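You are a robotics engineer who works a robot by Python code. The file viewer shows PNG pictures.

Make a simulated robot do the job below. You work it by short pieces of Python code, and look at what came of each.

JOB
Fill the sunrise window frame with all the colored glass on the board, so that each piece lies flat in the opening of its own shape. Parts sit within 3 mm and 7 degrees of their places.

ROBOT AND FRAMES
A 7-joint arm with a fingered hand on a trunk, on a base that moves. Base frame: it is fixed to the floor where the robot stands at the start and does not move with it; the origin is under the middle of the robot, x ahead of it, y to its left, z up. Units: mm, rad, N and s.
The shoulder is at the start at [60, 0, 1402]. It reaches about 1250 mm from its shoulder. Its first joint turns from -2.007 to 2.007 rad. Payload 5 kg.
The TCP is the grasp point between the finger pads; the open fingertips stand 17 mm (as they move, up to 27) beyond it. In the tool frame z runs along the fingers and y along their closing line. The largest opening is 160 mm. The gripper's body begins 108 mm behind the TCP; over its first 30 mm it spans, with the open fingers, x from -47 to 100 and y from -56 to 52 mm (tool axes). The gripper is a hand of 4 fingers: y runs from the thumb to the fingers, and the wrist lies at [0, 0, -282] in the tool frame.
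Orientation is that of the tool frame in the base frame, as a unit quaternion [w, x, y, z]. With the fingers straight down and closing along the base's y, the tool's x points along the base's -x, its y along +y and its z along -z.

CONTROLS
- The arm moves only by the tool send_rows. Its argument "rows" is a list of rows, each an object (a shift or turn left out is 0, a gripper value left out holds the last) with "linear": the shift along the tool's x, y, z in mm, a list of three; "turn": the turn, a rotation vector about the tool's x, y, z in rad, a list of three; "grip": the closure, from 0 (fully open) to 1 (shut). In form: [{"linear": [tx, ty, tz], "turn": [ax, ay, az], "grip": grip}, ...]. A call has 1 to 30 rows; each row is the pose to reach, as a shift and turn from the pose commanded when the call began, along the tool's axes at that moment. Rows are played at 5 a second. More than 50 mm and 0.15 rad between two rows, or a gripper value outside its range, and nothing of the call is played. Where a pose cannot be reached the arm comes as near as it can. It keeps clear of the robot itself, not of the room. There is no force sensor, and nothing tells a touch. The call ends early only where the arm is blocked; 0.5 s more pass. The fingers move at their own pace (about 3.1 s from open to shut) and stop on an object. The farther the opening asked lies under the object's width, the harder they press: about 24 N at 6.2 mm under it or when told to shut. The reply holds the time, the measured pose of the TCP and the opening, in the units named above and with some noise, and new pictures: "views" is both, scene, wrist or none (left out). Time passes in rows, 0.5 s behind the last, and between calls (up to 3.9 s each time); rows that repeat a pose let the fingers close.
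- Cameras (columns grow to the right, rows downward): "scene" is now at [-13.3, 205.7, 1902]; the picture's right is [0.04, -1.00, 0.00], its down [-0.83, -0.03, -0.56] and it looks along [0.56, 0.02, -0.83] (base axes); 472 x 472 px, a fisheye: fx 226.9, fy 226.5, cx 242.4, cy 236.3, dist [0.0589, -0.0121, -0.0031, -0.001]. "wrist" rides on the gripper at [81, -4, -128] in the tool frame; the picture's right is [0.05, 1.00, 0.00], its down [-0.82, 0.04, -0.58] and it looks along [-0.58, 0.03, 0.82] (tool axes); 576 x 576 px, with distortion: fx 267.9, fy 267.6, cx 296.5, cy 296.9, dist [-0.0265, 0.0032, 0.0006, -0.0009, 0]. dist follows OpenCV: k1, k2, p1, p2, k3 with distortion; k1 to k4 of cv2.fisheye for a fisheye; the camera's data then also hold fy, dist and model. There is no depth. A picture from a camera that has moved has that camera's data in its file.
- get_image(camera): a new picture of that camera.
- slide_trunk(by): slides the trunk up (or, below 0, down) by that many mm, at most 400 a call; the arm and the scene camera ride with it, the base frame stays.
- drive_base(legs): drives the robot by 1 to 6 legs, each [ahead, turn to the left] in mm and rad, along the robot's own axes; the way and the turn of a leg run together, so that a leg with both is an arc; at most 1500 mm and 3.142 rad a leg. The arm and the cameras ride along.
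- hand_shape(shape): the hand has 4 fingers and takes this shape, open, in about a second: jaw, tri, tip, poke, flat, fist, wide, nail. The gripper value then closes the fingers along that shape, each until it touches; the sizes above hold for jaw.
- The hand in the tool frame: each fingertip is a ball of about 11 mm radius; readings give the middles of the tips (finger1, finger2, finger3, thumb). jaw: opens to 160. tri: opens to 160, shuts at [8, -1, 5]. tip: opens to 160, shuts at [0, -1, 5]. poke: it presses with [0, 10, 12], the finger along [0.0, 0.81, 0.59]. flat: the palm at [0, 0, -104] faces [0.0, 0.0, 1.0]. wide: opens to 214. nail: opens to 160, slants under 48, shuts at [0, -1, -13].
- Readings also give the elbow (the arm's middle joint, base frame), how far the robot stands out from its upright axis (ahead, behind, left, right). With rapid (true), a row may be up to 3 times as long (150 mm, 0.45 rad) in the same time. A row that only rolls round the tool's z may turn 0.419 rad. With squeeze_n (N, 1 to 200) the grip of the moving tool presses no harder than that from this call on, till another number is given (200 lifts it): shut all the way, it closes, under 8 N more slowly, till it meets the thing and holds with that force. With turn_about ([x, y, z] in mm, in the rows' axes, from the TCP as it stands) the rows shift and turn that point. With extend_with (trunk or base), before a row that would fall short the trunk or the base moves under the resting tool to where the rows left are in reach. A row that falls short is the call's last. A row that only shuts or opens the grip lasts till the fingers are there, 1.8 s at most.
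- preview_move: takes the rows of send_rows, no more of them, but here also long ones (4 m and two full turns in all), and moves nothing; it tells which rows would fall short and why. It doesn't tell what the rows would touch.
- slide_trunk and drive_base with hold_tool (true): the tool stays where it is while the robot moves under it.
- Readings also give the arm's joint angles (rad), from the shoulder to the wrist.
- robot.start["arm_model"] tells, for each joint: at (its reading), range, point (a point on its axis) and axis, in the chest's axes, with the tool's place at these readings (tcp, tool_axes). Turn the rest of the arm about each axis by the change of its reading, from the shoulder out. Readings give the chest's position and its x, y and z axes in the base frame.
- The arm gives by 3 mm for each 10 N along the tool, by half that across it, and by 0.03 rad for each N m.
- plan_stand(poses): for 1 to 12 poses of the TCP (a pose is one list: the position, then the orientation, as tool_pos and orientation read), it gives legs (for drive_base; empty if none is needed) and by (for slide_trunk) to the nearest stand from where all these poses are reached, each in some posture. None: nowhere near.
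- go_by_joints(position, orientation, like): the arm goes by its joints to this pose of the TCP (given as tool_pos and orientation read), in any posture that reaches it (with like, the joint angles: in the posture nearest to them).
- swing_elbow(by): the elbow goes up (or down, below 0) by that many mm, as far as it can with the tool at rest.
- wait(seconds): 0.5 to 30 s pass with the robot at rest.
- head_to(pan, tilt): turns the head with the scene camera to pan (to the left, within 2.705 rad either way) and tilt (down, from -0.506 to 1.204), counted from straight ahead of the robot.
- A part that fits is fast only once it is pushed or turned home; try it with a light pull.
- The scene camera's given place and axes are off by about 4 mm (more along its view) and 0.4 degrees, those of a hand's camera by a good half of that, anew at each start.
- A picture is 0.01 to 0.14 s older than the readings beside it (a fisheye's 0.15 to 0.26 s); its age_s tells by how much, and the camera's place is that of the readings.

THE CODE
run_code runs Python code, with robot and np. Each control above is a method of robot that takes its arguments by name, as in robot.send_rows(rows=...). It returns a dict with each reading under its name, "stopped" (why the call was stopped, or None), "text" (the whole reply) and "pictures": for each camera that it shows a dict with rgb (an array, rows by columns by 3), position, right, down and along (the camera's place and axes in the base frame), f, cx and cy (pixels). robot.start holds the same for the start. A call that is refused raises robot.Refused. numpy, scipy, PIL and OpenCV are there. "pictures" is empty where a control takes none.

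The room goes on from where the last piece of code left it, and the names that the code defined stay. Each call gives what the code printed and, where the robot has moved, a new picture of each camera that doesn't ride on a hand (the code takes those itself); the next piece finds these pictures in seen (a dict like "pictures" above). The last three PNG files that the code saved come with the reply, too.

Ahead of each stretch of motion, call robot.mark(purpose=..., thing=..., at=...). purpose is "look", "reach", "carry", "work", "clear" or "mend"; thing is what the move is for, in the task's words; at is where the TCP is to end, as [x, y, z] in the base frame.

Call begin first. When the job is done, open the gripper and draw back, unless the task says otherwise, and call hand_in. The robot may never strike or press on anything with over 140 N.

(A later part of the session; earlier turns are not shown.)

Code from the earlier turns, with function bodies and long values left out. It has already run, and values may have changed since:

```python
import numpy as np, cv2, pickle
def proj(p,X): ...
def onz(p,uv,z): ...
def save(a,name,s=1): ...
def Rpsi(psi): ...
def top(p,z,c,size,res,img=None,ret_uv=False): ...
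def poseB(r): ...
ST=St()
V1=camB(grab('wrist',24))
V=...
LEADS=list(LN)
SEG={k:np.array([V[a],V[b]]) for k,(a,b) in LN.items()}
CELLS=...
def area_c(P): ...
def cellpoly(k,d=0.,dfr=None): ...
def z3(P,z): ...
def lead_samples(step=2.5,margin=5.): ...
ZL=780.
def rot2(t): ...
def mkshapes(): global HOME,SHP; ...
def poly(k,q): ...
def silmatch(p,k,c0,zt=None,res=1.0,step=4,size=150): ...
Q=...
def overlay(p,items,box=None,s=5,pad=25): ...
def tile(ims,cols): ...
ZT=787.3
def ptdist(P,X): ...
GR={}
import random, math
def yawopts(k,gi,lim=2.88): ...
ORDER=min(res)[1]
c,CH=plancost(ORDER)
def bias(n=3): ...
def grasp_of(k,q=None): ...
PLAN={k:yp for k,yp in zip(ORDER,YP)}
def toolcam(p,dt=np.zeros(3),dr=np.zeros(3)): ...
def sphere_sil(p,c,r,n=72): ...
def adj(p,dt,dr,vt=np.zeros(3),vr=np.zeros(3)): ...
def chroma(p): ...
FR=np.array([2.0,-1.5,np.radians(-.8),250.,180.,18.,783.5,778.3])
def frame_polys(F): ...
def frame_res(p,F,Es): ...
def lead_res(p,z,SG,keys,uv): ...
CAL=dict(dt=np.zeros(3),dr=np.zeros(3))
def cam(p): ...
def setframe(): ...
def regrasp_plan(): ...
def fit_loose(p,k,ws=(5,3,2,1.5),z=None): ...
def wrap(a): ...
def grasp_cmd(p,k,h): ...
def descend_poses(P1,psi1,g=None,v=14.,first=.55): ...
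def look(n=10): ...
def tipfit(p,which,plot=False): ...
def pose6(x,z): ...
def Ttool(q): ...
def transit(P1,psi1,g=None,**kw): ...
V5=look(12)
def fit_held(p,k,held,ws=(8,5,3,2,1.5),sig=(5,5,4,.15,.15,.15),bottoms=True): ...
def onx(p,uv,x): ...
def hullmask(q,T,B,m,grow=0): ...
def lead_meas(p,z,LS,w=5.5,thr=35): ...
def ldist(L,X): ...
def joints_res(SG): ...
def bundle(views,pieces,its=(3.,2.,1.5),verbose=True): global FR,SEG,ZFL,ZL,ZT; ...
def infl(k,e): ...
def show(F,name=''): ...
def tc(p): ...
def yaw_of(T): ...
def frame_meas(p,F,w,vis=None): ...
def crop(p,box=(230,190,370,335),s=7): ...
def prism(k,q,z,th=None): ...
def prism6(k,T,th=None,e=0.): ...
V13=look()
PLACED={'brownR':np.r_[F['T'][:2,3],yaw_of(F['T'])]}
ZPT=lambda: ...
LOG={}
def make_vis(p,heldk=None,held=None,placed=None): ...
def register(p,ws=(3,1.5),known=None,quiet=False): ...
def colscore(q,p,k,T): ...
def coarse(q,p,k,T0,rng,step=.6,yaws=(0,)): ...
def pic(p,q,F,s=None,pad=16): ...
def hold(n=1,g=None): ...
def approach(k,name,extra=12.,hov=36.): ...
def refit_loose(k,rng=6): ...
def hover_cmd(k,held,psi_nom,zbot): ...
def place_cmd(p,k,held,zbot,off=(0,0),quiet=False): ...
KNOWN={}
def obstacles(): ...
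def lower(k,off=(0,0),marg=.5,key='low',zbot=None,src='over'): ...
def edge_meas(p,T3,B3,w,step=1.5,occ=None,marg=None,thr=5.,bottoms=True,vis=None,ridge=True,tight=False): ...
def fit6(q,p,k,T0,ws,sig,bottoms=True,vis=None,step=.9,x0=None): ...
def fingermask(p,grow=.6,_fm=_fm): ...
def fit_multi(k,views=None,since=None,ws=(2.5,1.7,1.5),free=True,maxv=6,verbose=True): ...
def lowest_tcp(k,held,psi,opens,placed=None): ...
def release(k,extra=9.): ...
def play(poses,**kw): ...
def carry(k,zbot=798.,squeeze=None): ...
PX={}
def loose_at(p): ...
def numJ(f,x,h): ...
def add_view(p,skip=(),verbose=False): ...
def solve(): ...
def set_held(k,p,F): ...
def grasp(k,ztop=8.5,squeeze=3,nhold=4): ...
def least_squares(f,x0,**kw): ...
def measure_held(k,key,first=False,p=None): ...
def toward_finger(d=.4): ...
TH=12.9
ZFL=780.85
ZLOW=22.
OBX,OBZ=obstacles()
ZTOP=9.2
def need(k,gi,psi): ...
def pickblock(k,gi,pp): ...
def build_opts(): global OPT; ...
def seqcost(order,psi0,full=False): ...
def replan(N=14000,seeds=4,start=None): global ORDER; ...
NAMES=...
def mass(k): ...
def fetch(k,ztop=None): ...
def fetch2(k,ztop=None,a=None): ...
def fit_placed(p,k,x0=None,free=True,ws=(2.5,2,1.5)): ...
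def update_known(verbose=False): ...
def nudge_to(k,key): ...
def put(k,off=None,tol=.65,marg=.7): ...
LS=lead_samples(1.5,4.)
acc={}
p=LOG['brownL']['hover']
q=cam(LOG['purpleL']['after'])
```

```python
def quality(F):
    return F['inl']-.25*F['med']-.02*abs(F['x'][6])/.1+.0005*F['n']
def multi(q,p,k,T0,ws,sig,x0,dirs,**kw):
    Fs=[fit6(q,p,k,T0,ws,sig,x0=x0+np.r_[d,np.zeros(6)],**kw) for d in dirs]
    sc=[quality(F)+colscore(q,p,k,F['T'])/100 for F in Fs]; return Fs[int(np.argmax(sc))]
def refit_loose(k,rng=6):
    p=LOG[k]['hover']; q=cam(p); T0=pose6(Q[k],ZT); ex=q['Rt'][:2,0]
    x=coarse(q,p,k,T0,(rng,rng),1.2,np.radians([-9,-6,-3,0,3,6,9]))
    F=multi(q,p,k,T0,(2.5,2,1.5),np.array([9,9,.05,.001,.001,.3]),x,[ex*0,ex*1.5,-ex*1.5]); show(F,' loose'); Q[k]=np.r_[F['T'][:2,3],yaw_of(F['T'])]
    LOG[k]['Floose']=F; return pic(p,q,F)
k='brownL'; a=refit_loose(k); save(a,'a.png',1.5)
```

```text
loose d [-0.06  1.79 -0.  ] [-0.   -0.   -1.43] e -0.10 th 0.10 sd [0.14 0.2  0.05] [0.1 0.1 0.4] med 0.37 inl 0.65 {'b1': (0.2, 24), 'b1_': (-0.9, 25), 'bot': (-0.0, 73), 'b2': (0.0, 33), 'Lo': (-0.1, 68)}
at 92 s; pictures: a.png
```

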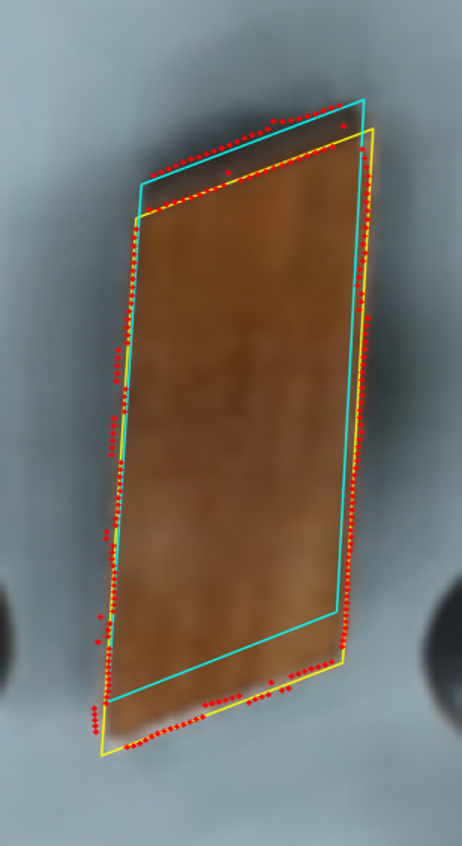

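```python
def set_held(k,p,F=None):
    z0=adj(p,CAL['dt'],CAL['dr'])['Pt'][2]; z=.35*z0+.25*poseB(p['r'])[0][2]+.4*(p['cmdP'][2]-.15)
    p['vc']=np.array([0,0,z-z0,0,0,0.]); q=cam(p); T0=pose6(Q[k],ZT); ex=q['Rt'][:2,0]; x0=coarse(q,p,k,T0,(2.4,2.4),.8)
    F=multi(q,p,k,T0,(2,1.7,1.5),np.array([5,5,.05,.001,.001,.2]),x0,[ex*0,ex*1.2,-ex*1.2,-x0[:2]]); show(F,' closed')
    LOG[k]['held0']=LOG[k]['held']=np.linalg.inv(Ttool(q))@F['T']; print(' in tool',LOG[k]['held'][:3,3].round(2),'z estimates',round(z0,1),poseB(p['r'])[0][2],round(p['cmdP'][2],1))
    return F
def measure_held(k,key,first=False,p=None):
    p=p or look(); LOG[k][key]=p; H=LOG[k]['held0'] if first else LOG[k]['held']
    if first:
        x0=coarse(tc(p),p,k,H,(1.2,3.),.6)
        F=multi(tc(p),p,k,H,(1.8,1.6,1.5),np.array([.7,5,.5,.02,.04,.05]),x0,[np.zeros(2),-x0[:2],np.array([-x0[0],.6]),np.array([-x0[0],-.6])])
    else: F=fit6(tc(p),p,k,H,(1.5,1.3),np.array([.2,.2,.15,.004,.008,.003]))
    show(F,' held'); LOG[k]['held']=F['T']; LOG[k]['F'+key]=F; make_vis(p,k,F['T']); register(p,known=KNOWN); place_cmd(p,k,F['T'],790.)
    return pic(p,tc(p),F)
def pic(p,q,F,s=None,pad=14):
    A=proj(q,np.r_[F['M'][0],F['M'][1]]); box=[int(max(0,A[:,0].min()-pad)),int(max(0,A[:,1].min()-pad)),int(min(576,A[:,0].max()+pad)),int(min(576,A[:,1].max()+pad))]
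    s=s or int(max(2,min(8,900//(box[3]-box[1]),600//(box[2]-box[0]))))
    return overlay(q,[(*F['M'],F['E'])],box=box,s=s)
fetch2('brownL')
```

```text
t 94.9 n 9 P [242.8 207.6 796.4] psi -0.2 err [-0.6  1.1 -1.4] [-3.  4.  1.] open 25.5 j7 -1.676 
 w 27.6 [[30.2, 116.9, -7.9], [0.1, 21.1, 6.2], [-30.4, 116.6, -8.4], [-0.3, -26.6, 3.5]]
 closed d [ 1.27  0.08 -0.  ] [-0.   -0.   -0.76] e 0.11 th 0.15 sd [0.14 0.19 0.05] [0.1 0.1 0.3] med 0.41 inl 0.67 {'b1': (0.2, 25), 'b1_': (-0.9, 25), 'bot': (-0.4, 63), 'b2': (0.1, 34), 'Lo': (-0.1, 56)}
 in tool [-0.44 -1.27  8.07] z estimates 796.3 796.4 797.8
t 98.8 n 17 P [-35.9 -75.4 820. ] psi -87.4 err [0.8 0.3 0. ] [-2.  1.  1.] open 24.8 j7 -0.119 
  [[30.3, 97.6, 3.9], [0.0, 19.9, 7.0], [-29.7, 95.9, 5.2], [-0.3, -26.6, 3.5]]
 held d [ 0.2  -0.48 -0.07] [-0.14 -0.21  0.23] e 0.10 th 0.15 sd [0.29 0.16 0.46] [1.  0.8 0.4] med 0.37 inl 0.67 {'b1': (-0.1, 25), 'b1_': (-0.7, 25), 'bot': (-0.1, 50), 'b2': (-0.1, 34), 'Lo': (-0.1, 53)}
 reg [ 0.56  0.36 -1.53] [-0.3  2.4  0.7] [(114, 0.1), (165, 0.12), (100, 0.12)] sd [0.07 0.07 0.13] act-cmd [ 0.9 -0.1 -0.6] [-4.  3.  2.]
 piece-home [ 0.71 -0.66] yaw -0.11 bottom z 798.5 tilt [-0.3  0.2] worst corner 1.03
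at 99 s; pictures: scene, a.png
```

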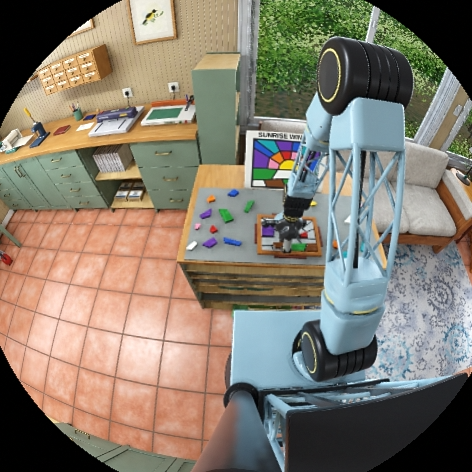

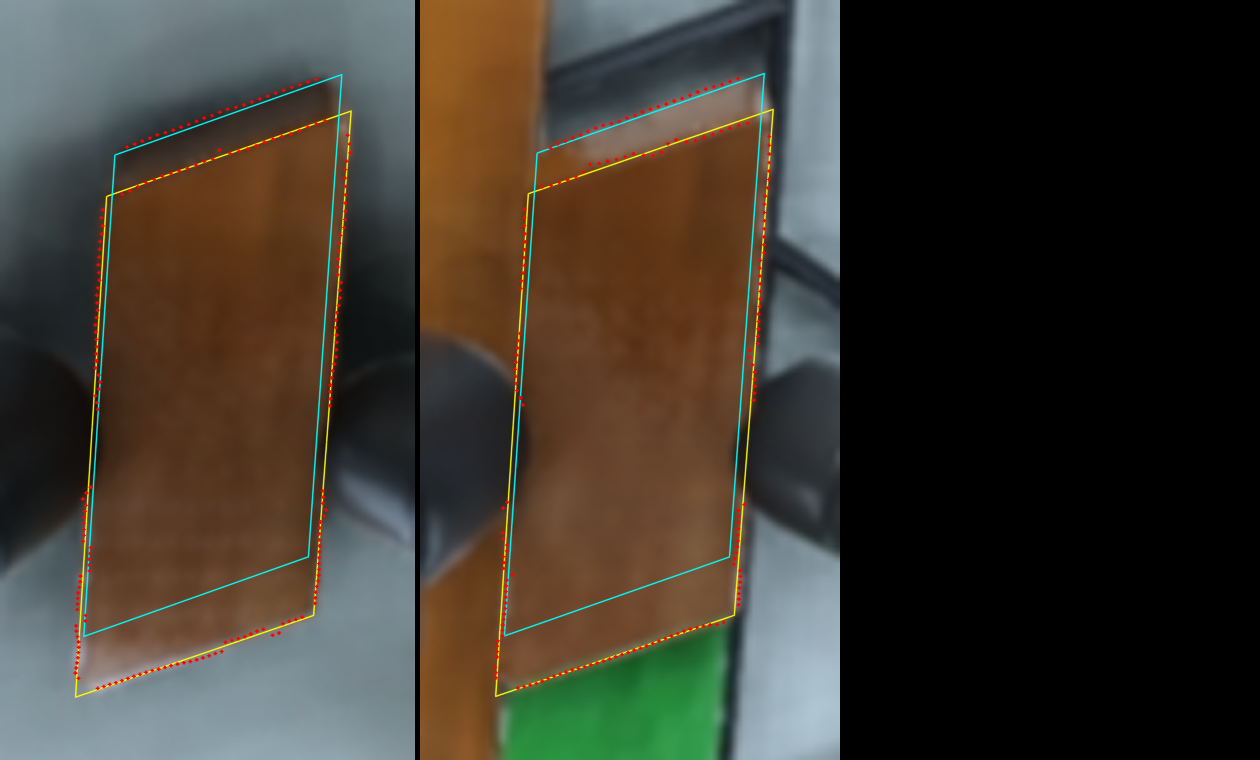

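```python
dev=put('brownL'); assert dev<1.7
update_known(); fetch('orange4')
```

```text
lowest TCP (finger, thumb) [805.5 808.7 811.1] bottom 790.9, drop 10.1
t 99.5 n 2 P [-37.2 -74.4 813.1] psi -87.2 err [0.3 0.2 0.7] [-2.  1.  2.] open 24.8 j7 -0.117 
 held d [-0.1  -0.06 -0.03] [-0.    0.12  0.04] e 0.05 th 0.17 sd [0.15 0.13 0.14] [0.2 0.4 0.2] med 0.54 inl 0.57 {'b1': (0.5, 25), 'b1_': (-1.0, 25), 'bot': (-0.5, 58), 'b2': (-0.0, 33), 'Lo': (-0.0, 54)}
 reg [ 0.49  1.26 -0.51] [0.4 1.5 0.5] [(86, 0.14), (208, 0.09), (103, 0.11)] sd [0.06 0.07 0.13] act-cmd [-0.1 -0.1 -0.7] [-3.  3.  1.]
 piece-home [-0.93  0.35] yaw -0.13 bottom z 790.9 tilt [-0.2  0.2] worst corner 1.05
t 100.4 n 2 P [-37.5 -73.7 812.2] psi -87.1 err [-0.9  0.9 -0.2] [-2.  1. -0.] open 22.7 j7 -0.12 
 held d [-0.07  0.26 -0.03] [ 0.    0.1  -0.02] e 0.08 th 0.13 sd [0.14 0.13 0.14] [0.2 0.4 0.2] med 0.67 inl 0.44 {'b1': (0.3, 24), 'b1_': (-0.8, 25), 'bot': (-0.0, 50), 'b2': (0.0, 33), 'Lo': (-1.1, 42)}
 reg [-0.28 -0.48 -0.46] [-0.5  2.6 -2.2] [(90, 0.1), (161, 0.09), (106, 0.13)] sd [0.07 0.07 0.13] act-cmd [ 0.3 -0.  -0.6] [-5.  4. -1.]
 piece-home [0.45 0.74] yaw -0.08 bottom z 791.0 tilt [-0.   0.3] worst corner 0.92
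t 101.9 n 1 P [-37.6 -73.6 812.5] psi -87.1 err [-1.   1.   0.1] [-2.  1. -0.] open 38.2 j7 -0.119 
 reg [-0.3  -0.52 -0.46] [-0.2  2.4 -2.1] [(147, 0.11), (165, 0.12), (107, 0.14)] sd [0.06 0.06 0.13] act-cmd [ 0.2 -0.  -0.4] [-4.  4. -1.]
 placed, free d [-0.29 -0.56  0.24] [ 0.37 -1.01 -0.1 ] e 0.04 th 0.00 sd [0.6  0.18 1.27] [2.  1.3 0.5] med 0.27 inl 0.65 {'b1': (0.0, 25), 'bot': (0.1, 72), 'b2': (-0.0, 33), 'Lo': (-0.0, 68)}
 placed, flat d [-0.03 -0.62  0.  ] [ 0.   -0.    0.23] e 0.18 th 0.00 sd [0.19 0.16 0.05] [0.1 0.1 0.3] med 0.35 inl 0.70 {'b1': (-0.1, 25), 'bot': (-0.0, 73), 'b2': (-0.2, 34), 'Lo': (-0.0, 68)}
 shift in tool axes [ 0.06 -0.62  0.  ]
 moved on release (tool axes) [ 0.55 -1.38] yaw 0.31
 worst corner now 0.79
t 104.4 n 10 P [219.7 -51.8 835.7] psi -116.5 err [-0.8  0.9 -0.1] [3. 5. 2.] open 45.2 j7 -0.237 
 loose d [-0.98 -0.94  0.  ] [0.   0.   0.48] e 0.16 th -0.09 sd [0.15 0.14 0.05] [0.1 0.1 0.6] med 0.19 inl 0.98 {'ray4': (0.2, 33), 'ray4_': (0.2, 33), 'sun4': (-0.2, 22), 'ray5': (0.0, 36), 'ring4': (-0.2, 44)}
t 107.4 n 9 P [220.1 -52.8 797.2] psi -116.0 err [ 0.6  0.4 -0.6] [2. 4. 4.] open 31.3 j7 -0.257 
 w 32.8 [[29.9, 110.7, -4.1], [0.4, 24.0, 6.0], [-30.1, 111.3, -4.5], [-0.2, -27.3, 4.5]]
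 closed d [ 0.47 -0.3   0.  ] [-0.   -0.    0.32] e 0.21 th -0.00 sd [0.14 0.13 0.05] [0.1 0.1 0.5] med 0.13 inl 0.93 {'ray4': (-0.1, 33), 'ray4_': (0.0, 33), 'sun4': (-0.0, 5), 'ray5': (-0.1, 36), 'ring4': (-0.1, 34)}
 in tool [-0.64  1.26  8.78] z estimates 797.7 797.2 797.8
t 109.8 n 10 P [ 55.2  20.6 820.5] psi -133.2 err [-0.1  1.1 -0.2] [-0.  4. -0.] open 30.5 j7 0.3 
  [[30.3, 100.8, 1.9], [0.4, 24.0, 6.0], [-30.0, 101.0, 1.2], [-0.2, -27.3, 4.5]]
 held d [-0.19  0.   -0.15] [-0.12  2.63  1.05] e 0.11 th 0.16 sd [0.29 0.14 0.45] [1.  0.9 0.5] med 0.23 inl 0.92 {'ray4': (0.1, 33), 'ray4_': (-0.3, 33), 'sun4': (-0.1, 4), 'ray5': (0.1, 36), 'ring4': (-0.1, 33)}
 reg [ 0.34 -0.79 -0.68] [ 1.5  0.5 -0.1] [(235, 0.07), (145, 0.09), (74, 0.19)] sd [0.07 0.06 0.11] act-cmd [-0.4  0.  -0.4] [1. 3. 1.]
 piece-home [-0.54  0.15] yaw -0.99 bottom z 798.8 tilt [ 1.8 -1.7] worst corner 0.93
at 110 s; pictures: scene, b.png, a.png
```

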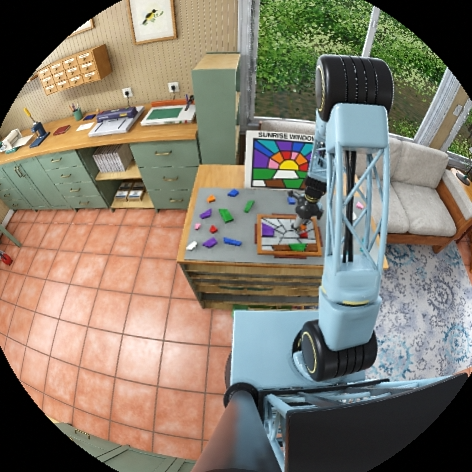

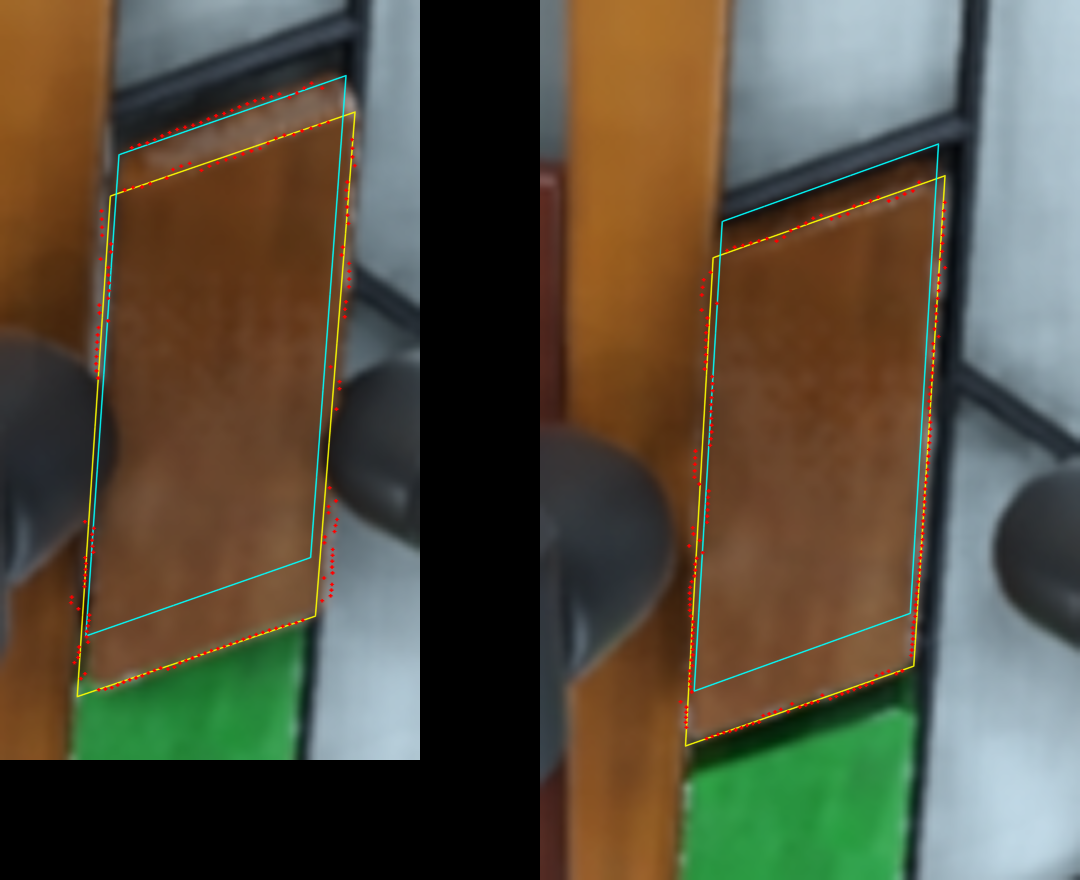

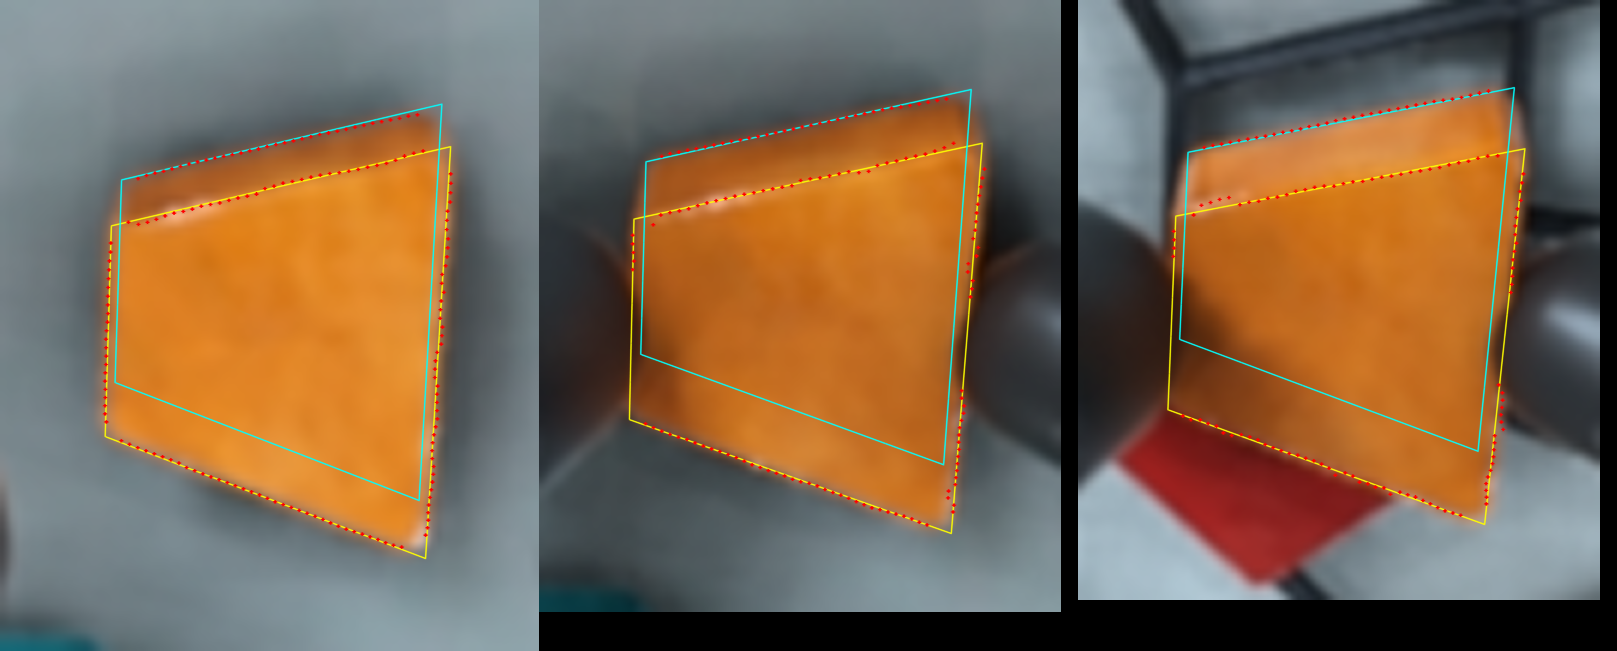

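```python
def sq(k): return 3. if mass(k)<50 else 3.5 if mass(k)<70 else 4.5
def fetch2(k,ztop=None,a=None):
    g=grasp_of(k)[1]
    b=grasp(k,ztop=ztop or (8.7 if g['ang']<9 and mass(k)<70 else 8.3),squeeze=3,nhold=5); ims=[x for x in (a,b) if x is not None]; save(tile(ims,2),'a.png')
    assert g['w']-8<ST.r['opening']<g['w']+.6,'grip doubtful'
    c=carry(k,squeeze=sq(k)); save(tile(ims+[c],3),'a.png')
dev=put('orange4'); assert dev<1.7
update_known(); fetch('greenR')
```

```text
lowest TCP (finger, thumb) [805.5 804.  801.2] bottom 784.7, drop 3.9
t 110.7 n 3 P [ 56.5  20.2 805.6] psi -132.2 err [ 0.5  0.6 -1. ] [ 1.  3. -1.] open 30.5 j7 0.281 
 held d [-0.04  0.05 -0.03] [-0.01  0.05 -0.02] e 0.15 th 0.18 sd [0.14 0.12 0.14] [0.2 0.4 0.2] med 0.33 inl 0.89 {'ray4': (0.2, 33), 'ray4_': (-0.3, 33), 'sun4': (-0.1, 4), 'ray5': (0.1, 36), 'ring4': (-0.1, 33)}
 reg [ 0.43 -0.72 -0.22] [ 0.2  0.4 -0. ] [(224, 0.07), (138, 0.07), (82, 0.18)] sd [0.06 0.05 0.1 ] act-cmd [ 0.3  0.2 -0.9] [ 4.  1. -2.]
 piece-home [0.97 0.43] yaw -0.18 bottom z 784.2 tilt [ 1.8 -1.9] worst corner 1.14
t 111.7 n 2 P [ 55.4  19.9 805.6] psi -132.0 err [ 0.1  0.6 -1. ] [ 4. -2. -5.] open 30.5 j7 0.283 
 held d [-0.03 -0.03 -0.02] [-0.01  0.05 -0.01] e 0.13 th 0.20 sd [0.14 0.12 0.14] [0.2 0.4 0.2] med 0.33 inl 0.91 {'ray4': (0.2, 33), 'ray4_': (-0.4, 33), 'sun4': (-0.3, 4), 'ray5': (0.1, 36), 'ring4': (-0.1, 33)}
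 reg [ 0.99  0.27 -0.26] [ 1.7 -1.1  0. ] [(219, 0.08), (135, 0.09), (86, 0.2)] sd [0.06 0.05 0.1 ] act-cmd [-0.  -0.4 -1. ] [ 5.  1. -6.]
 piece-home [-0.14 -0.43] yaw -0.20 bottom z 784.1 tilt [ 1.8 -2. ] worst corner 0.54
t 113.2 n 1 P [ 55.2  19.8 805.6] psi -132.0 err [-0.1  0.5 -1. ] [ 4. -2. -4.] open 42.2 j7 0.283 
 reg [ 0.84  0.31 -0.18] [ 1.7 -1.2 -0.3] [(218, 0.07), (138, 0.09), (115, 0.15)] sd [0.06 0.05 0.1 ] act-cmd [-0.4 -0.5 -1. ] [ 5.  1. -6.]
 placed, free d [-1.04 -0.12  0.08] [-1.17  0.34 -0.22] e 0.05 th 0.00 sd [0.51 0.46 1.15] [1.7 1.6 0.8] med 0.28 inl 0.81 {'ray4': (0.0, 32), 'sun4': (0.0, 22), 'ray5': (0.3, 36), 'ring4': (0.1, 44)}
 placed, flat d [-1.04 -0.19  0.  ] [-0.   -0.   -0.08] e 0.08 th 0.00 sd [0.15 0.15 0.05] [0.1 0.1 0.6] med 0.30 inl 0.86 {'ray4': (-0.0, 31), 'sun4': (0.1, 22), 'ray5': (0.2, 36), 'ring4': (0.1, 44)}
 shift in tool axes [ 0.64 -0.84 -0.  ]
 moved on release (tool axes) [ 1.19 -0.39] yaw 0.12
 worst corner now 1.08
t 116.4 n 13 P [-180.7  155.2  835.6] psi -200.9 err [-0.2 -0.8 -0.2] [-0. -4. -1.] open 34.7 j7 1.696 
 loose d [ 1.03 -1.1   0.  ] [-0.    0.    0.24] e -0.03 th 0.00 sd [0.16 0.23 0.05] [0.1 0.1 0.4] med 0.29 inl 0.76 {'m2': (-0.7, 30), 'Lo': (0.1, 67), 'right': (-0.0, 18), 'H': (0.1, 86)}
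t 120.0 n 10 P [-179.7  156.3  796.5] psi -200.6 err [-0.7  0.5 -1.1] [-0. -4. -6.] open 22.3 j7 1.676 
 w 23.3 [[30.4, 112.4, -4.4], [-0.2, 19.9, 5.7], [-30.4, 110.2, -4.6], [-0.2, -24.3, 3.3]]
 closed d [-1.16  1.9  -0.  ] [ 0.   -0.   -0.08] e -0.11 th 0.01 sd [0.15 0.15 0.05] [0.1 0.1 0.3] med 0.21 inl 0.80 {'m2': (0.0, 30), 'm2_': (-0.2, 28), 'Lo': (0.2, 59), 'right': (-0.0, 18), 'H': (0.1, 72)}
 in tool [1.17 0.77 7.96] z estimates 796.1 796.5 797.6
t 124.3 n 19 P [ 88.  -36.5 818.8] psi -88.2 err [ 1.1  0.4 -1.1] [ 1.  2. -5.] open 21.6 j7 -0.344 
  [[30.1, 114.7, -7.2], [-0.2, 19.9, 5.7], [-30.6, 107.8, -2.8], [-1.0, -23.4, 4.5]]
 held d [ 0.04 -0.44 -0.  ] [-0.   -0.54 -0.02] e -0.04 th 0.04 sd [0.3  0.13 0.46] [1.  0.6 0.3] med 0.19 inl 0.91 {'m2': (-0.0, 27), 'm2_': (-0.1, 29), 'Lo': (0.1, 55), 'right': (-0.0, 18), 'H': (0.1, 79)}
 reg [ 0.59 -0.1   0.1 ] [ 0.9 -0.  -0.6] [(179, 0.08), (82, 0.08), (145, 0.19)] sd [0.09 0.08 0.13] act-cmd [ 0.   0.  -1.2] [-2.  3. -5.]
 piece-home [ 0.06 -0.44] yaw -0.27 bottom z 797.8 tilt [-0.5  0.1] worst corner 0.64
at 124 s; pictures: scene, b.png, a.png
```

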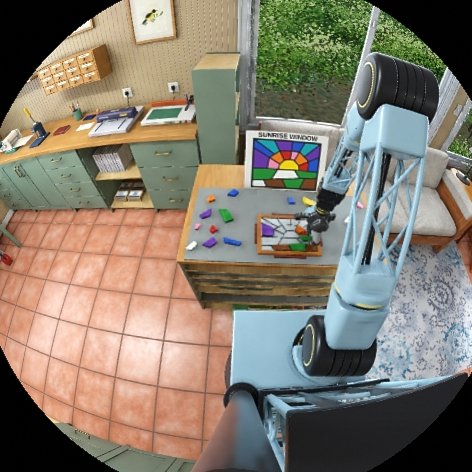

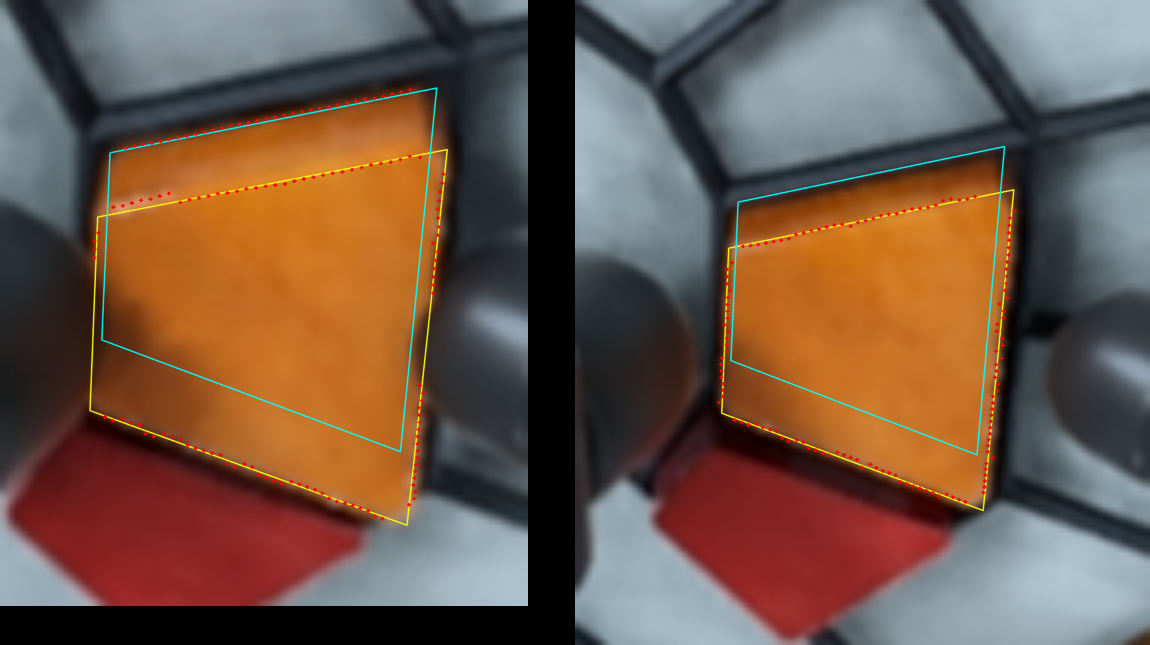

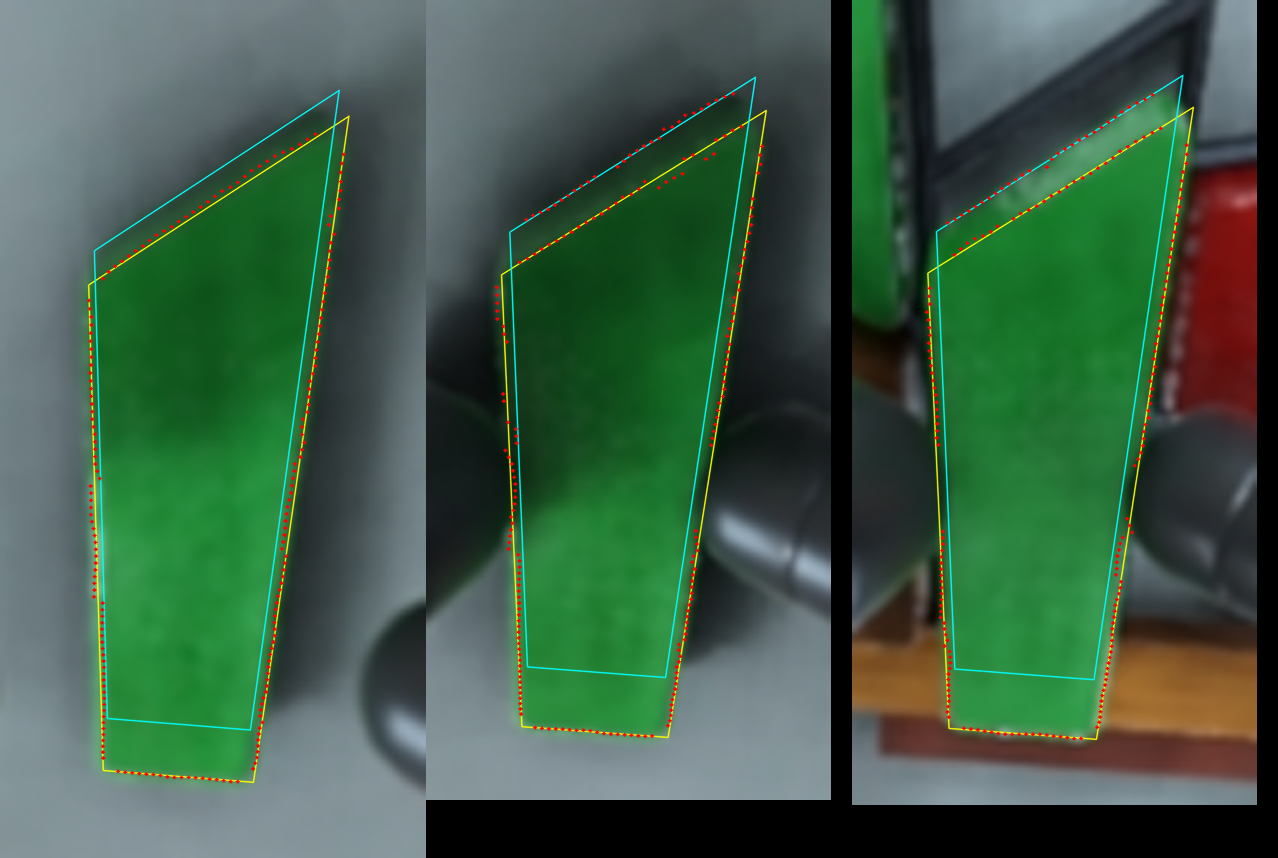

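```python
fit_multi('orange4'); fit_multi('brownL')
ZLOW=21.3
def obstacles():
    xs,ys=np.meshgrid(np.arange(-160,165,.7),np.arange(-125,120,.7)); X=np.c_[xs.ravel(),ys.ravel()]; Z=np.full(len(X),ZFL)
    for n in LEADS:
        a,b=SEG[n]; t=np.clip((X-a)@(b-a)/((b-a)@(b-a)),0,1); Z[np.linalg.norm(X-a-np.outer(t,b-a),axis=1)<1.6]=ZL+1.5
    Y=np.abs((X-FR[:2])@rot2(FR[2]))-FR[3:5]/2; m=Y.max(1); Z[m>0]=787.4; Z[m>FR[5]]=783.
    return X,Z
OBX,OBZ=obstacles()
dev=put('greenR',off=toward_finger(.5),tol=.5)
```

```text
orange4  2 views  dxy [-0.84 -0.29] yaw -0.4 dz -0.34±0.37 tilt [-1.2 -0.1] ± [1.1 1.3] corners [-0.9 -0.3  0.1 -0.2] e 0.09 med 0.28
brownL   2 views  dxy [-0.26 -0.57] yaw 0.3 dz 0.35±0.19 tilt [ 0.6 -0.2] ± [0.9 0.4] corners [0.3 0.1 0.3 0.6] e 0.09 med 0.24
 lowest TCP (finger, thumb) [815.  815.  794.4] bottom 794.9, drop 14.0
t 125.2 n 2 P [ 85.9 -36.1 817.6] psi -87.9 err [-0.9 -0.2  0.7] [-2.  1. -1.] open 21.6 j7 -0.347 
 held d [-0.05 -0.06 -0.01] [-0.    0.09  0.01] e 0.01 th 0.00 sd [0.14 0.11 0.14] [0.2 0.3 0.1] med 0.19 inl 0.85 {'m2': (0.1, 31), 'm2_': (-0.1, 31), 'Lo': (-0.1, 54), 'right': (0.0, 18), 'H': (0.0, 80)}
 reg [-0.29  0.03  0.15] [0.3 1.  0.3] [(179, 0.08), (78, 0.11), (143, 0.21)] sd [0.09 0.08 0.13] act-cmd [-0.2 -0.3 -0.4] [ 0.  2. -2.]
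 piece-home [-0.23  0.14] yaw 0.18 bottom z 795.6 tilt [-0.5 -0.1] worst corner 0.37
t 125.7 n 2 P [ 85.8 -36.2 817.3] psi -88.1 err [-1.2 -0.6  0.4] [-2.  1.  2.] open 21.6 j7 -0.347 
 held d [-0.02 -0.02 -0.01] [-0.    0.05 -0.01] e 0.00 th 0.02 sd [0.14 0.11 0.14] [0.2 0.3 0.1] med 0.19 inl 0.88 {'m2': (0.0, 31), 'm2_': (-0.1, 31), 'Lo': (-0.1, 54), 'right': (-0.0, 18), 'H': (-0.0, 79)}
 reg [-0.32 -0.07 -0.14] [0.1 1.  0.4] [(182, 0.07), (79, 0.12), (142, 0.2)] sd [0.08 0.07 0.13] act-cmd [-0.7 -0.8 -0.9] [0. 2. 1.]
 piece-home [-0.47  0.03] yaw 0.19 bottom z 795.2 tilt [-0.4 -0.1] worst corner 0.53
Traceback (most recent call last):
  File "code73", line 11, in <module>
    dev=put('greenR',off=toward_finger(.5),tol=.5)
  File "code67", line 32, in put
    save(ims[0],'b.png'); assert p['dev']<tol+.15,'not centred'
                                 ^^^^^^^^^^^^^^^^
AssertionError: not centred
at 126 s; pictures: scene, b.png
```

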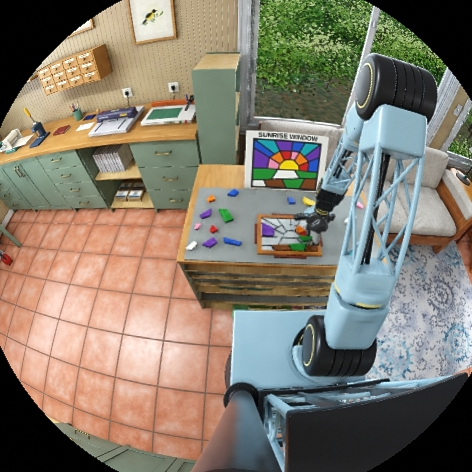

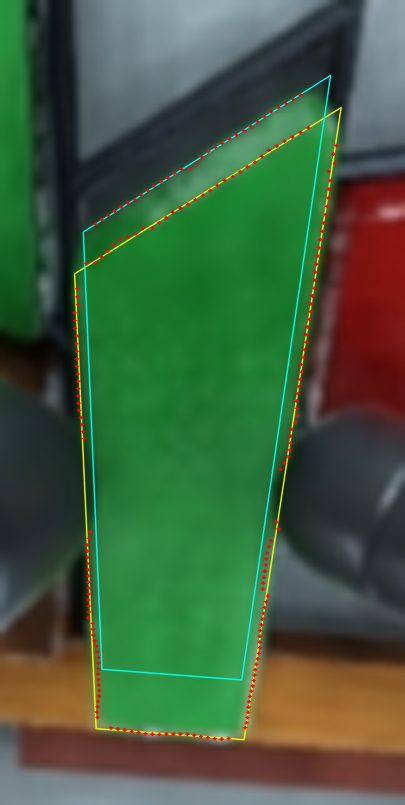

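```python
def finish(k,ims=()):
    p=LOG[k]['low']; Tw=Ttool(cam(p))@LOG[k]['held']; LOG[k]['Trel']=Tw; cb=Tw[:3,3]-Tw[:3,2]*TH*.5
    ims=list(ims)+[release(k)]; save(tile(ims,2),'b.png')
    d=np.r_[PLACED[k][:2]-cb[:2],0]; hs=cam(LOG[k]['after'])['Pt']-cam(p)['Pt']
    print(' moved on release (tool axes)',(cam(p)['Rt'].T@d)[:2].round(2),'hand moved',(cam(p)['Rt'].T@hs).round(2),'yaw %.2f'%np.degrees(PLACED[k][2]-yaw_of(Tw)))
    dev=np.linalg.norm(poly(k,PLACED[k])-SHP[k]-HOME[k],axis=1).max(); print(' worst corner now %.2f'%dev); return dev
k='greenR'; a=nudge_to(k,'low'); p=LOG[k]['low']; place_cmd(p,k,LOG[k]['held'],790.,np.array(LOG[k]['off']))
assert p['dev']<.6
dev=finish(k,[a])
```

```text
t 126.4 n 2 P [ 87.  -35.7 816.1] psi -88.3 err [-0.5 -0.5 -0.8] [ 2. -1. -2.] open 21.7 j7 -0.342 
 held d [0.01 0.03 0.  ] [ 0.    0.05 -0.01] e -0.00 th 0.01 sd [0.15 0.11 0.14] [0.2 0.3 0.2] med 0.26 inl 0.77 {'m2': (-0.2, 31), 'm2_': (-0.1, 31), 'Lo': (0.2, 51), 'right': (0.0, 18), 'H': (-0.1, 80)}
 reg [ 0.59 -0.59 -0.87] [-0.6 -0.2 -1.2] [(177, 0.07), (80, 0.09), (146, 0.21)] sd [0.08 0.07 0.13] act-cmd [-0.1 -0.5 -1.4] [ 1.  2. -4.]
 piece-home [0.6  0.85] yaw -0.32 bottom z 794.6 tilt [-0.4 -0.1] worst corner 1.28
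 piece-home [0.6  0.85] yaw -0.32 bottom z 794.6 tilt [-0.4 -0.1] worst corner 0.91
Traceback (most recent call last):
  File "code74", line 9, in <module>
    assert p['dev']<.6
           ^^^^^^^^^^^
AssertionError
at 126 s; pictures: scene
```

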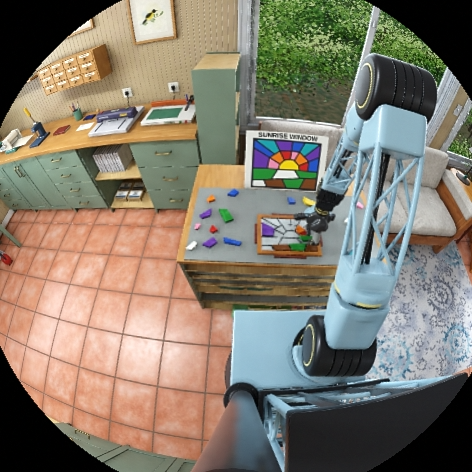

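```python
def nudge_to(k,key):
    p=LOG[k][key]; P1,ps1=place_cmd(p,k,LOG[k]['held'],LOG[k]['zb'],np.array(LOG[k]['off'],float),quiet=True); P1[2]=ST.P[2]
    play([(P1,Rpsi(ps1),None)]*4); return measure_held(k,key)
def lower(k,off=(0,0),marg=.5,key='low',zbot=None,src='over'):
    p=LOG[k][src]; H=LOG[k]['held']; w=grasp_of(k)[1]['w']
    zs=lowest_tcp(k,H,ST.psi,(w-3,w+8)); zb=max(max(zs)+marg-H[2,3]-TH,ZFL+.5) if zbot is None else zbot
    print(' lowest TCP (finger, thumb, idle)',np.round(zs,1),'bottom %.1f, drop %.1f'%(zb,zb-ZFL)); LOG[k]['zb']=zb; LOG[k]['off']=off
    P1,ps1=place_cmd(p,k,H,zb,np.array(off,float),quiet=True); assert np.linalg.norm(P1[:2]-ST.P[:2])<8
    poses=descend_poses(P1,ps1,v=6.,first=.6); play(poses+[poses[-1]]*2); return measure_held(k,key)
a=nudge_to(k,'low'); p=LOG[k]['low']; place_cmd(p,k,LOG[k]['held'],790.,np.array(LOG[k]['off']))
assert p['dev']<.65
dev=finish(k,[a])
```

```text
t 127.3 n 4 P [ 86.8 -35.6 816.5] psi -88.0 err [-0.1 -0.2 -0.4] [ 3. -2. -0.] open 21.9 j7 -0.346 
 held d [-0.07 -0.15 -0.03] [-0.   -0.1   0.01] e 0.01 th -0.02 sd [0.15 0.11 0.14] [0.2 0.4 0.2] med 0.24 inl 0.74 {'m2': (0.1, 30), 'm2_': (0.0, 31), 'Lo': (-0.1, 50), 'right': (-0.1, 18), 'H': (0.1, 80)}
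 reg [ 0.68 -1.06 -0.7 ] [-1.   0.  -0.5] [(179, 0.08), (79, 0.11), (144, 0.18)] sd [0.08 0.07 0.13] act-cmd [ 0.3 -0.2 -1. ] [ 2. -1. -2.]
 piece-home [0.45 0.67] yaw 0.13 bottom z 795.0 tilt [-0.6 -0.2] worst corner 0.89
 piece-home [0.45 0.67] yaw 0.13 bottom z 795.0 tilt [-0.6 -0.2] worst corner 0.55
t 128.8 n 1 P [ 86.8 -35.6 816.6] psi -88.0 err [-0.1 -0.2 -0.3] [ 3. -2. -0.] open 33.1 j7 -0.346 
 reg [ 0.74 -1.08 -0.71] [-1.   0.3 -0.5] [(179, 0.07), (113, 0.08), (161, 0.18)] sd [0.08 0.07 0.11] act-cmd [ 0.3 -0.2 -0.9] [ 2. -0. -2.]
 placed, free d [-0.24 -0.47  0.17] [ 0.68 -0.16 -0.61] e 0.05 th 0.00 sd [0.61 0.14 1.24] [2.5 0.9 0.4] med 0.21 inl 0.90 {'m2': (-0.0, 31), 'Lo': (0.0, 67), 'right': (0.0, 18), 'H': (0.1, 87)}
 placed, flat d [-0.13 -0.47  0.  ] [ 0.   -0.   -0.58] e 0.08 th 0.00 sd [0.19 0.13 0.05] [0.1 0.1 0.3] med 0.19 inl 0.92 {'m2': (-0.0, 31), 'Lo': (0.1, 67), 'right': (-0.1, 18), 'H': (0.1, 87)}
 shift in tool axes [ 0.15 -0.46 -0.  ]
 moved on release (tool axes) [ 0.61 -1.12] hand moved [-0.02 -0.01 -0.17] yaw -0.71
 worst corner now 0.89
at 129 s; pictures: scene, b.png
```

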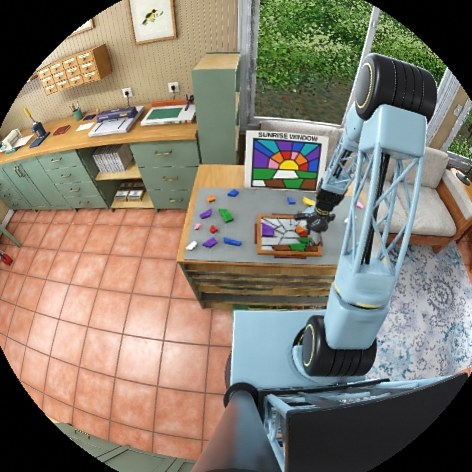

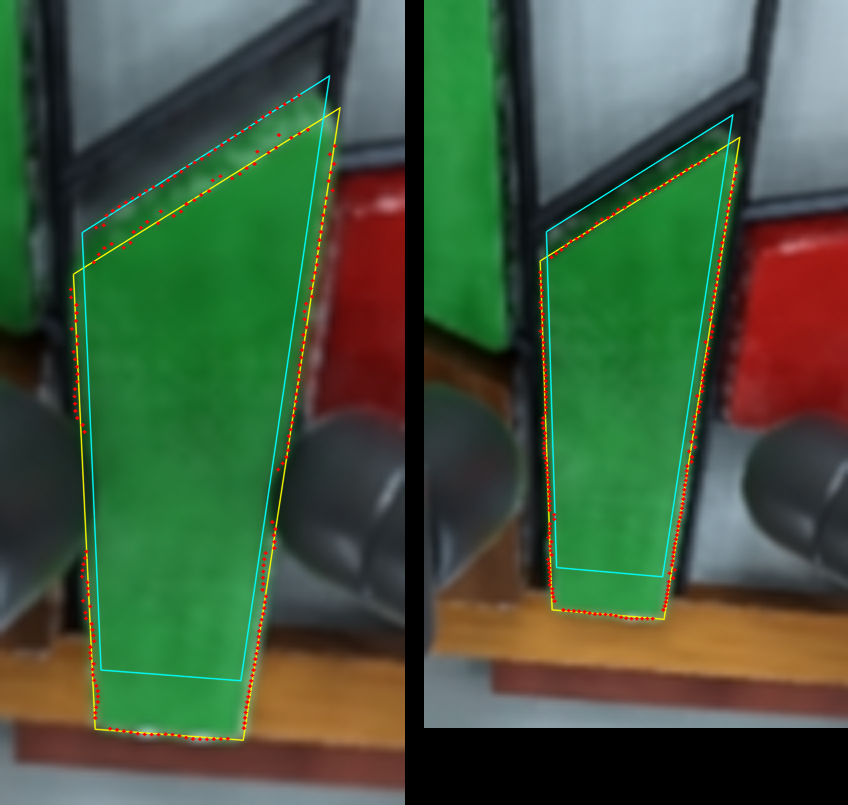

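```python
def rel_off(drop): return Rpsi(ST.psi)[:2,:2]@np.array([-min(.03*drop,.35),min(.068*drop,.85)])
def put(k,off=None,tol=.7,marg=.7):
    H=LOG[k]['held']; w=grasp_of(k)[1]['w']; drop=max(max(lowest_tcp(k,H,ST.psi,(w-3,w+8)))+marg-H[2,3]-TH-ZFL,0)
    off=rel_off(drop) if off is None else off
    a=lower(k,off=off,marg=marg); p=LOG[k]['low']; place_cmd(p,k,LOG[k]['held'],790.,np.array(off),quiet=True); print(' off',off.round(2),'miss %.2f'%p['dev'])
    if p['dev']>tol:
        a=nudge_to(k,'low'); p=LOG[k]['low']; place_cmd(p,k,LOG[k]['held'],790.,np.array(off),quiet=True); print(' miss %.2f'%p['dev'])
    save(a,'b.png'); assert p['dev']<tol+.1,'not centred'
    return finish(k,[a])
def refit_loose(k,rng=6):
    p=LOG[k]['hover']; q=cam(p); ex=q['Rt'][:2,0]
    if not any(key[0]==k for key in PX):
        m=silmatch(q,k,Q[k][:2],res=.6,step=3,size=130)[:2]; print(' outline match',[(round(float(a),3),b[:2].round(1).tolist(),round(np.degrees(b[2]))) for a,b in m],'expected',Q[k][:2].round(1),round(np.degrees(Q[k][2])))
        if m[0][0]>.85:
            assert abs(wrap(m[0][1][2]-Q[k][2]))<.4,'piece is turned otherwise than expected'
            Q[k]=np.r_[m[0][1][:2],Q[k][2]+wrap(m[0][1][2]-Q[k][2])]; rng=2.4
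    T0=pose6(Q[k],ZT); x=coarse(q,p,k,T0,(rng,rng),1.2,np.radians([-9,-6,-3,0,3,6,9]))
    F=multi(q,p,k,T0,(2.5,2,1.5),np.array([9,9,.05,.001,.001,.3]),x,[ex*0,ex*1.5,-ex*1.5]); show(F,' loose'); Q[k]=np.r_[F['T'][:2,3],Q[k][2]+wrap(yaw_of(F['T'])-Q[k][2])]
    LOG[k]['Floose']=F; return pic(p,q,F)
update_known(); Q['pink3']=np.array([-415,24,np.radians(-2)]); fetch('pink3')
```

```text
t 132.3 n 15 P [-416.4   22.3  836.6] psi -104.0 err [-0.4  0.1  0.8] [-1.  1.  2.] open 40.7 j7 0.675 
 outline match [(0.906, [-411.1, 24.7], 9), (0.746, [-411.3, 23.8], 165)] expected [-415.   24.] -2
 loose d [0.12 0.01 0.  ] [-0.    0.   -2.79] e 0.06 th 0.03 sd [0.16 0.12 0.05] [0.1 0.1 0.9] med 0.10 inl 0.94 {'ray3': (0.2, 26), 'ray3_': (-0.1, 26), 'sun3': (-0.0, 10), 'ray4': (-0.0, 31), 'ring3': (-0.0, 22)}
t 136.0 n 12 P [-412.2   23.3  796.5] psi -95.9 err [-0.6 -0.1 -0.7] [-2.  1.  0.] open 24.8 j7 0.553 
 w 28.4 [[30.0, 111.5, -3.9], [0.1, 23.4, 6.6], [-30.0, 113.9, -5.6], [-0.2, -24.8, 4.0]]
 closed d [-0.96  0.12  0.  ] [ 0.   -0.   -0.05] e 0.07 th 0.12 sd [0.13 0.14 0.05] [0.1 0.1 0.7] med 0.10 inl 0.99 {'ray3': (-0.0, 26), 'ray3_': (-0.2, 26), 'sun3': (0.0, 1), 'ray4': (-0.0, 30), 'ring3': (-0.0, 14)}
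 in tool [0.02 2.12 8.26] z estimates 797.4 796.5 797.2
t 139.9 n 16 P [ 28.1  33.2 819.7] psi -102.2 err [-1.3  0.4 -0.5] [3. 0. 1.] open 24.7 j7 -0.075 
  [[30.0, 111.5, -3.9], [-0.3, 24.3, 6.1], [-29.9, 111.4, -4.0], [-0.2, -24.8, 4.0]]
 held d [-0.21  0.03 -0.05] [0.17 1.32 0.72] e -0.04 th 0.21 sd [0.3  0.18 0.46] [1.1 1.5 1. ] med 0.39 inl 0.71 {'ray3': (0.2, 26), 'ray3_': (-0.4, 26), 'sun3': (0.1, 2), 'ray4': (-0.0, 30), 'ring3': (0.0, 22)}
 reg [-0.52  0.51 -0.57] [ 1.9 -0.2 -0.7] [(210, 0.08), (129, 0.05), (145, 0.13)] sd [0.08 0.06 0.11] act-cmd [-0.8  0.3 -1.3] [5. 2. 2.]
 piece-home [-0.76  0.36] yaw -0.58 bottom z 797.7 tilt [ 1.3 -0.5] worst corner 1.01
at 140 s; pictures: scene, a.png
```

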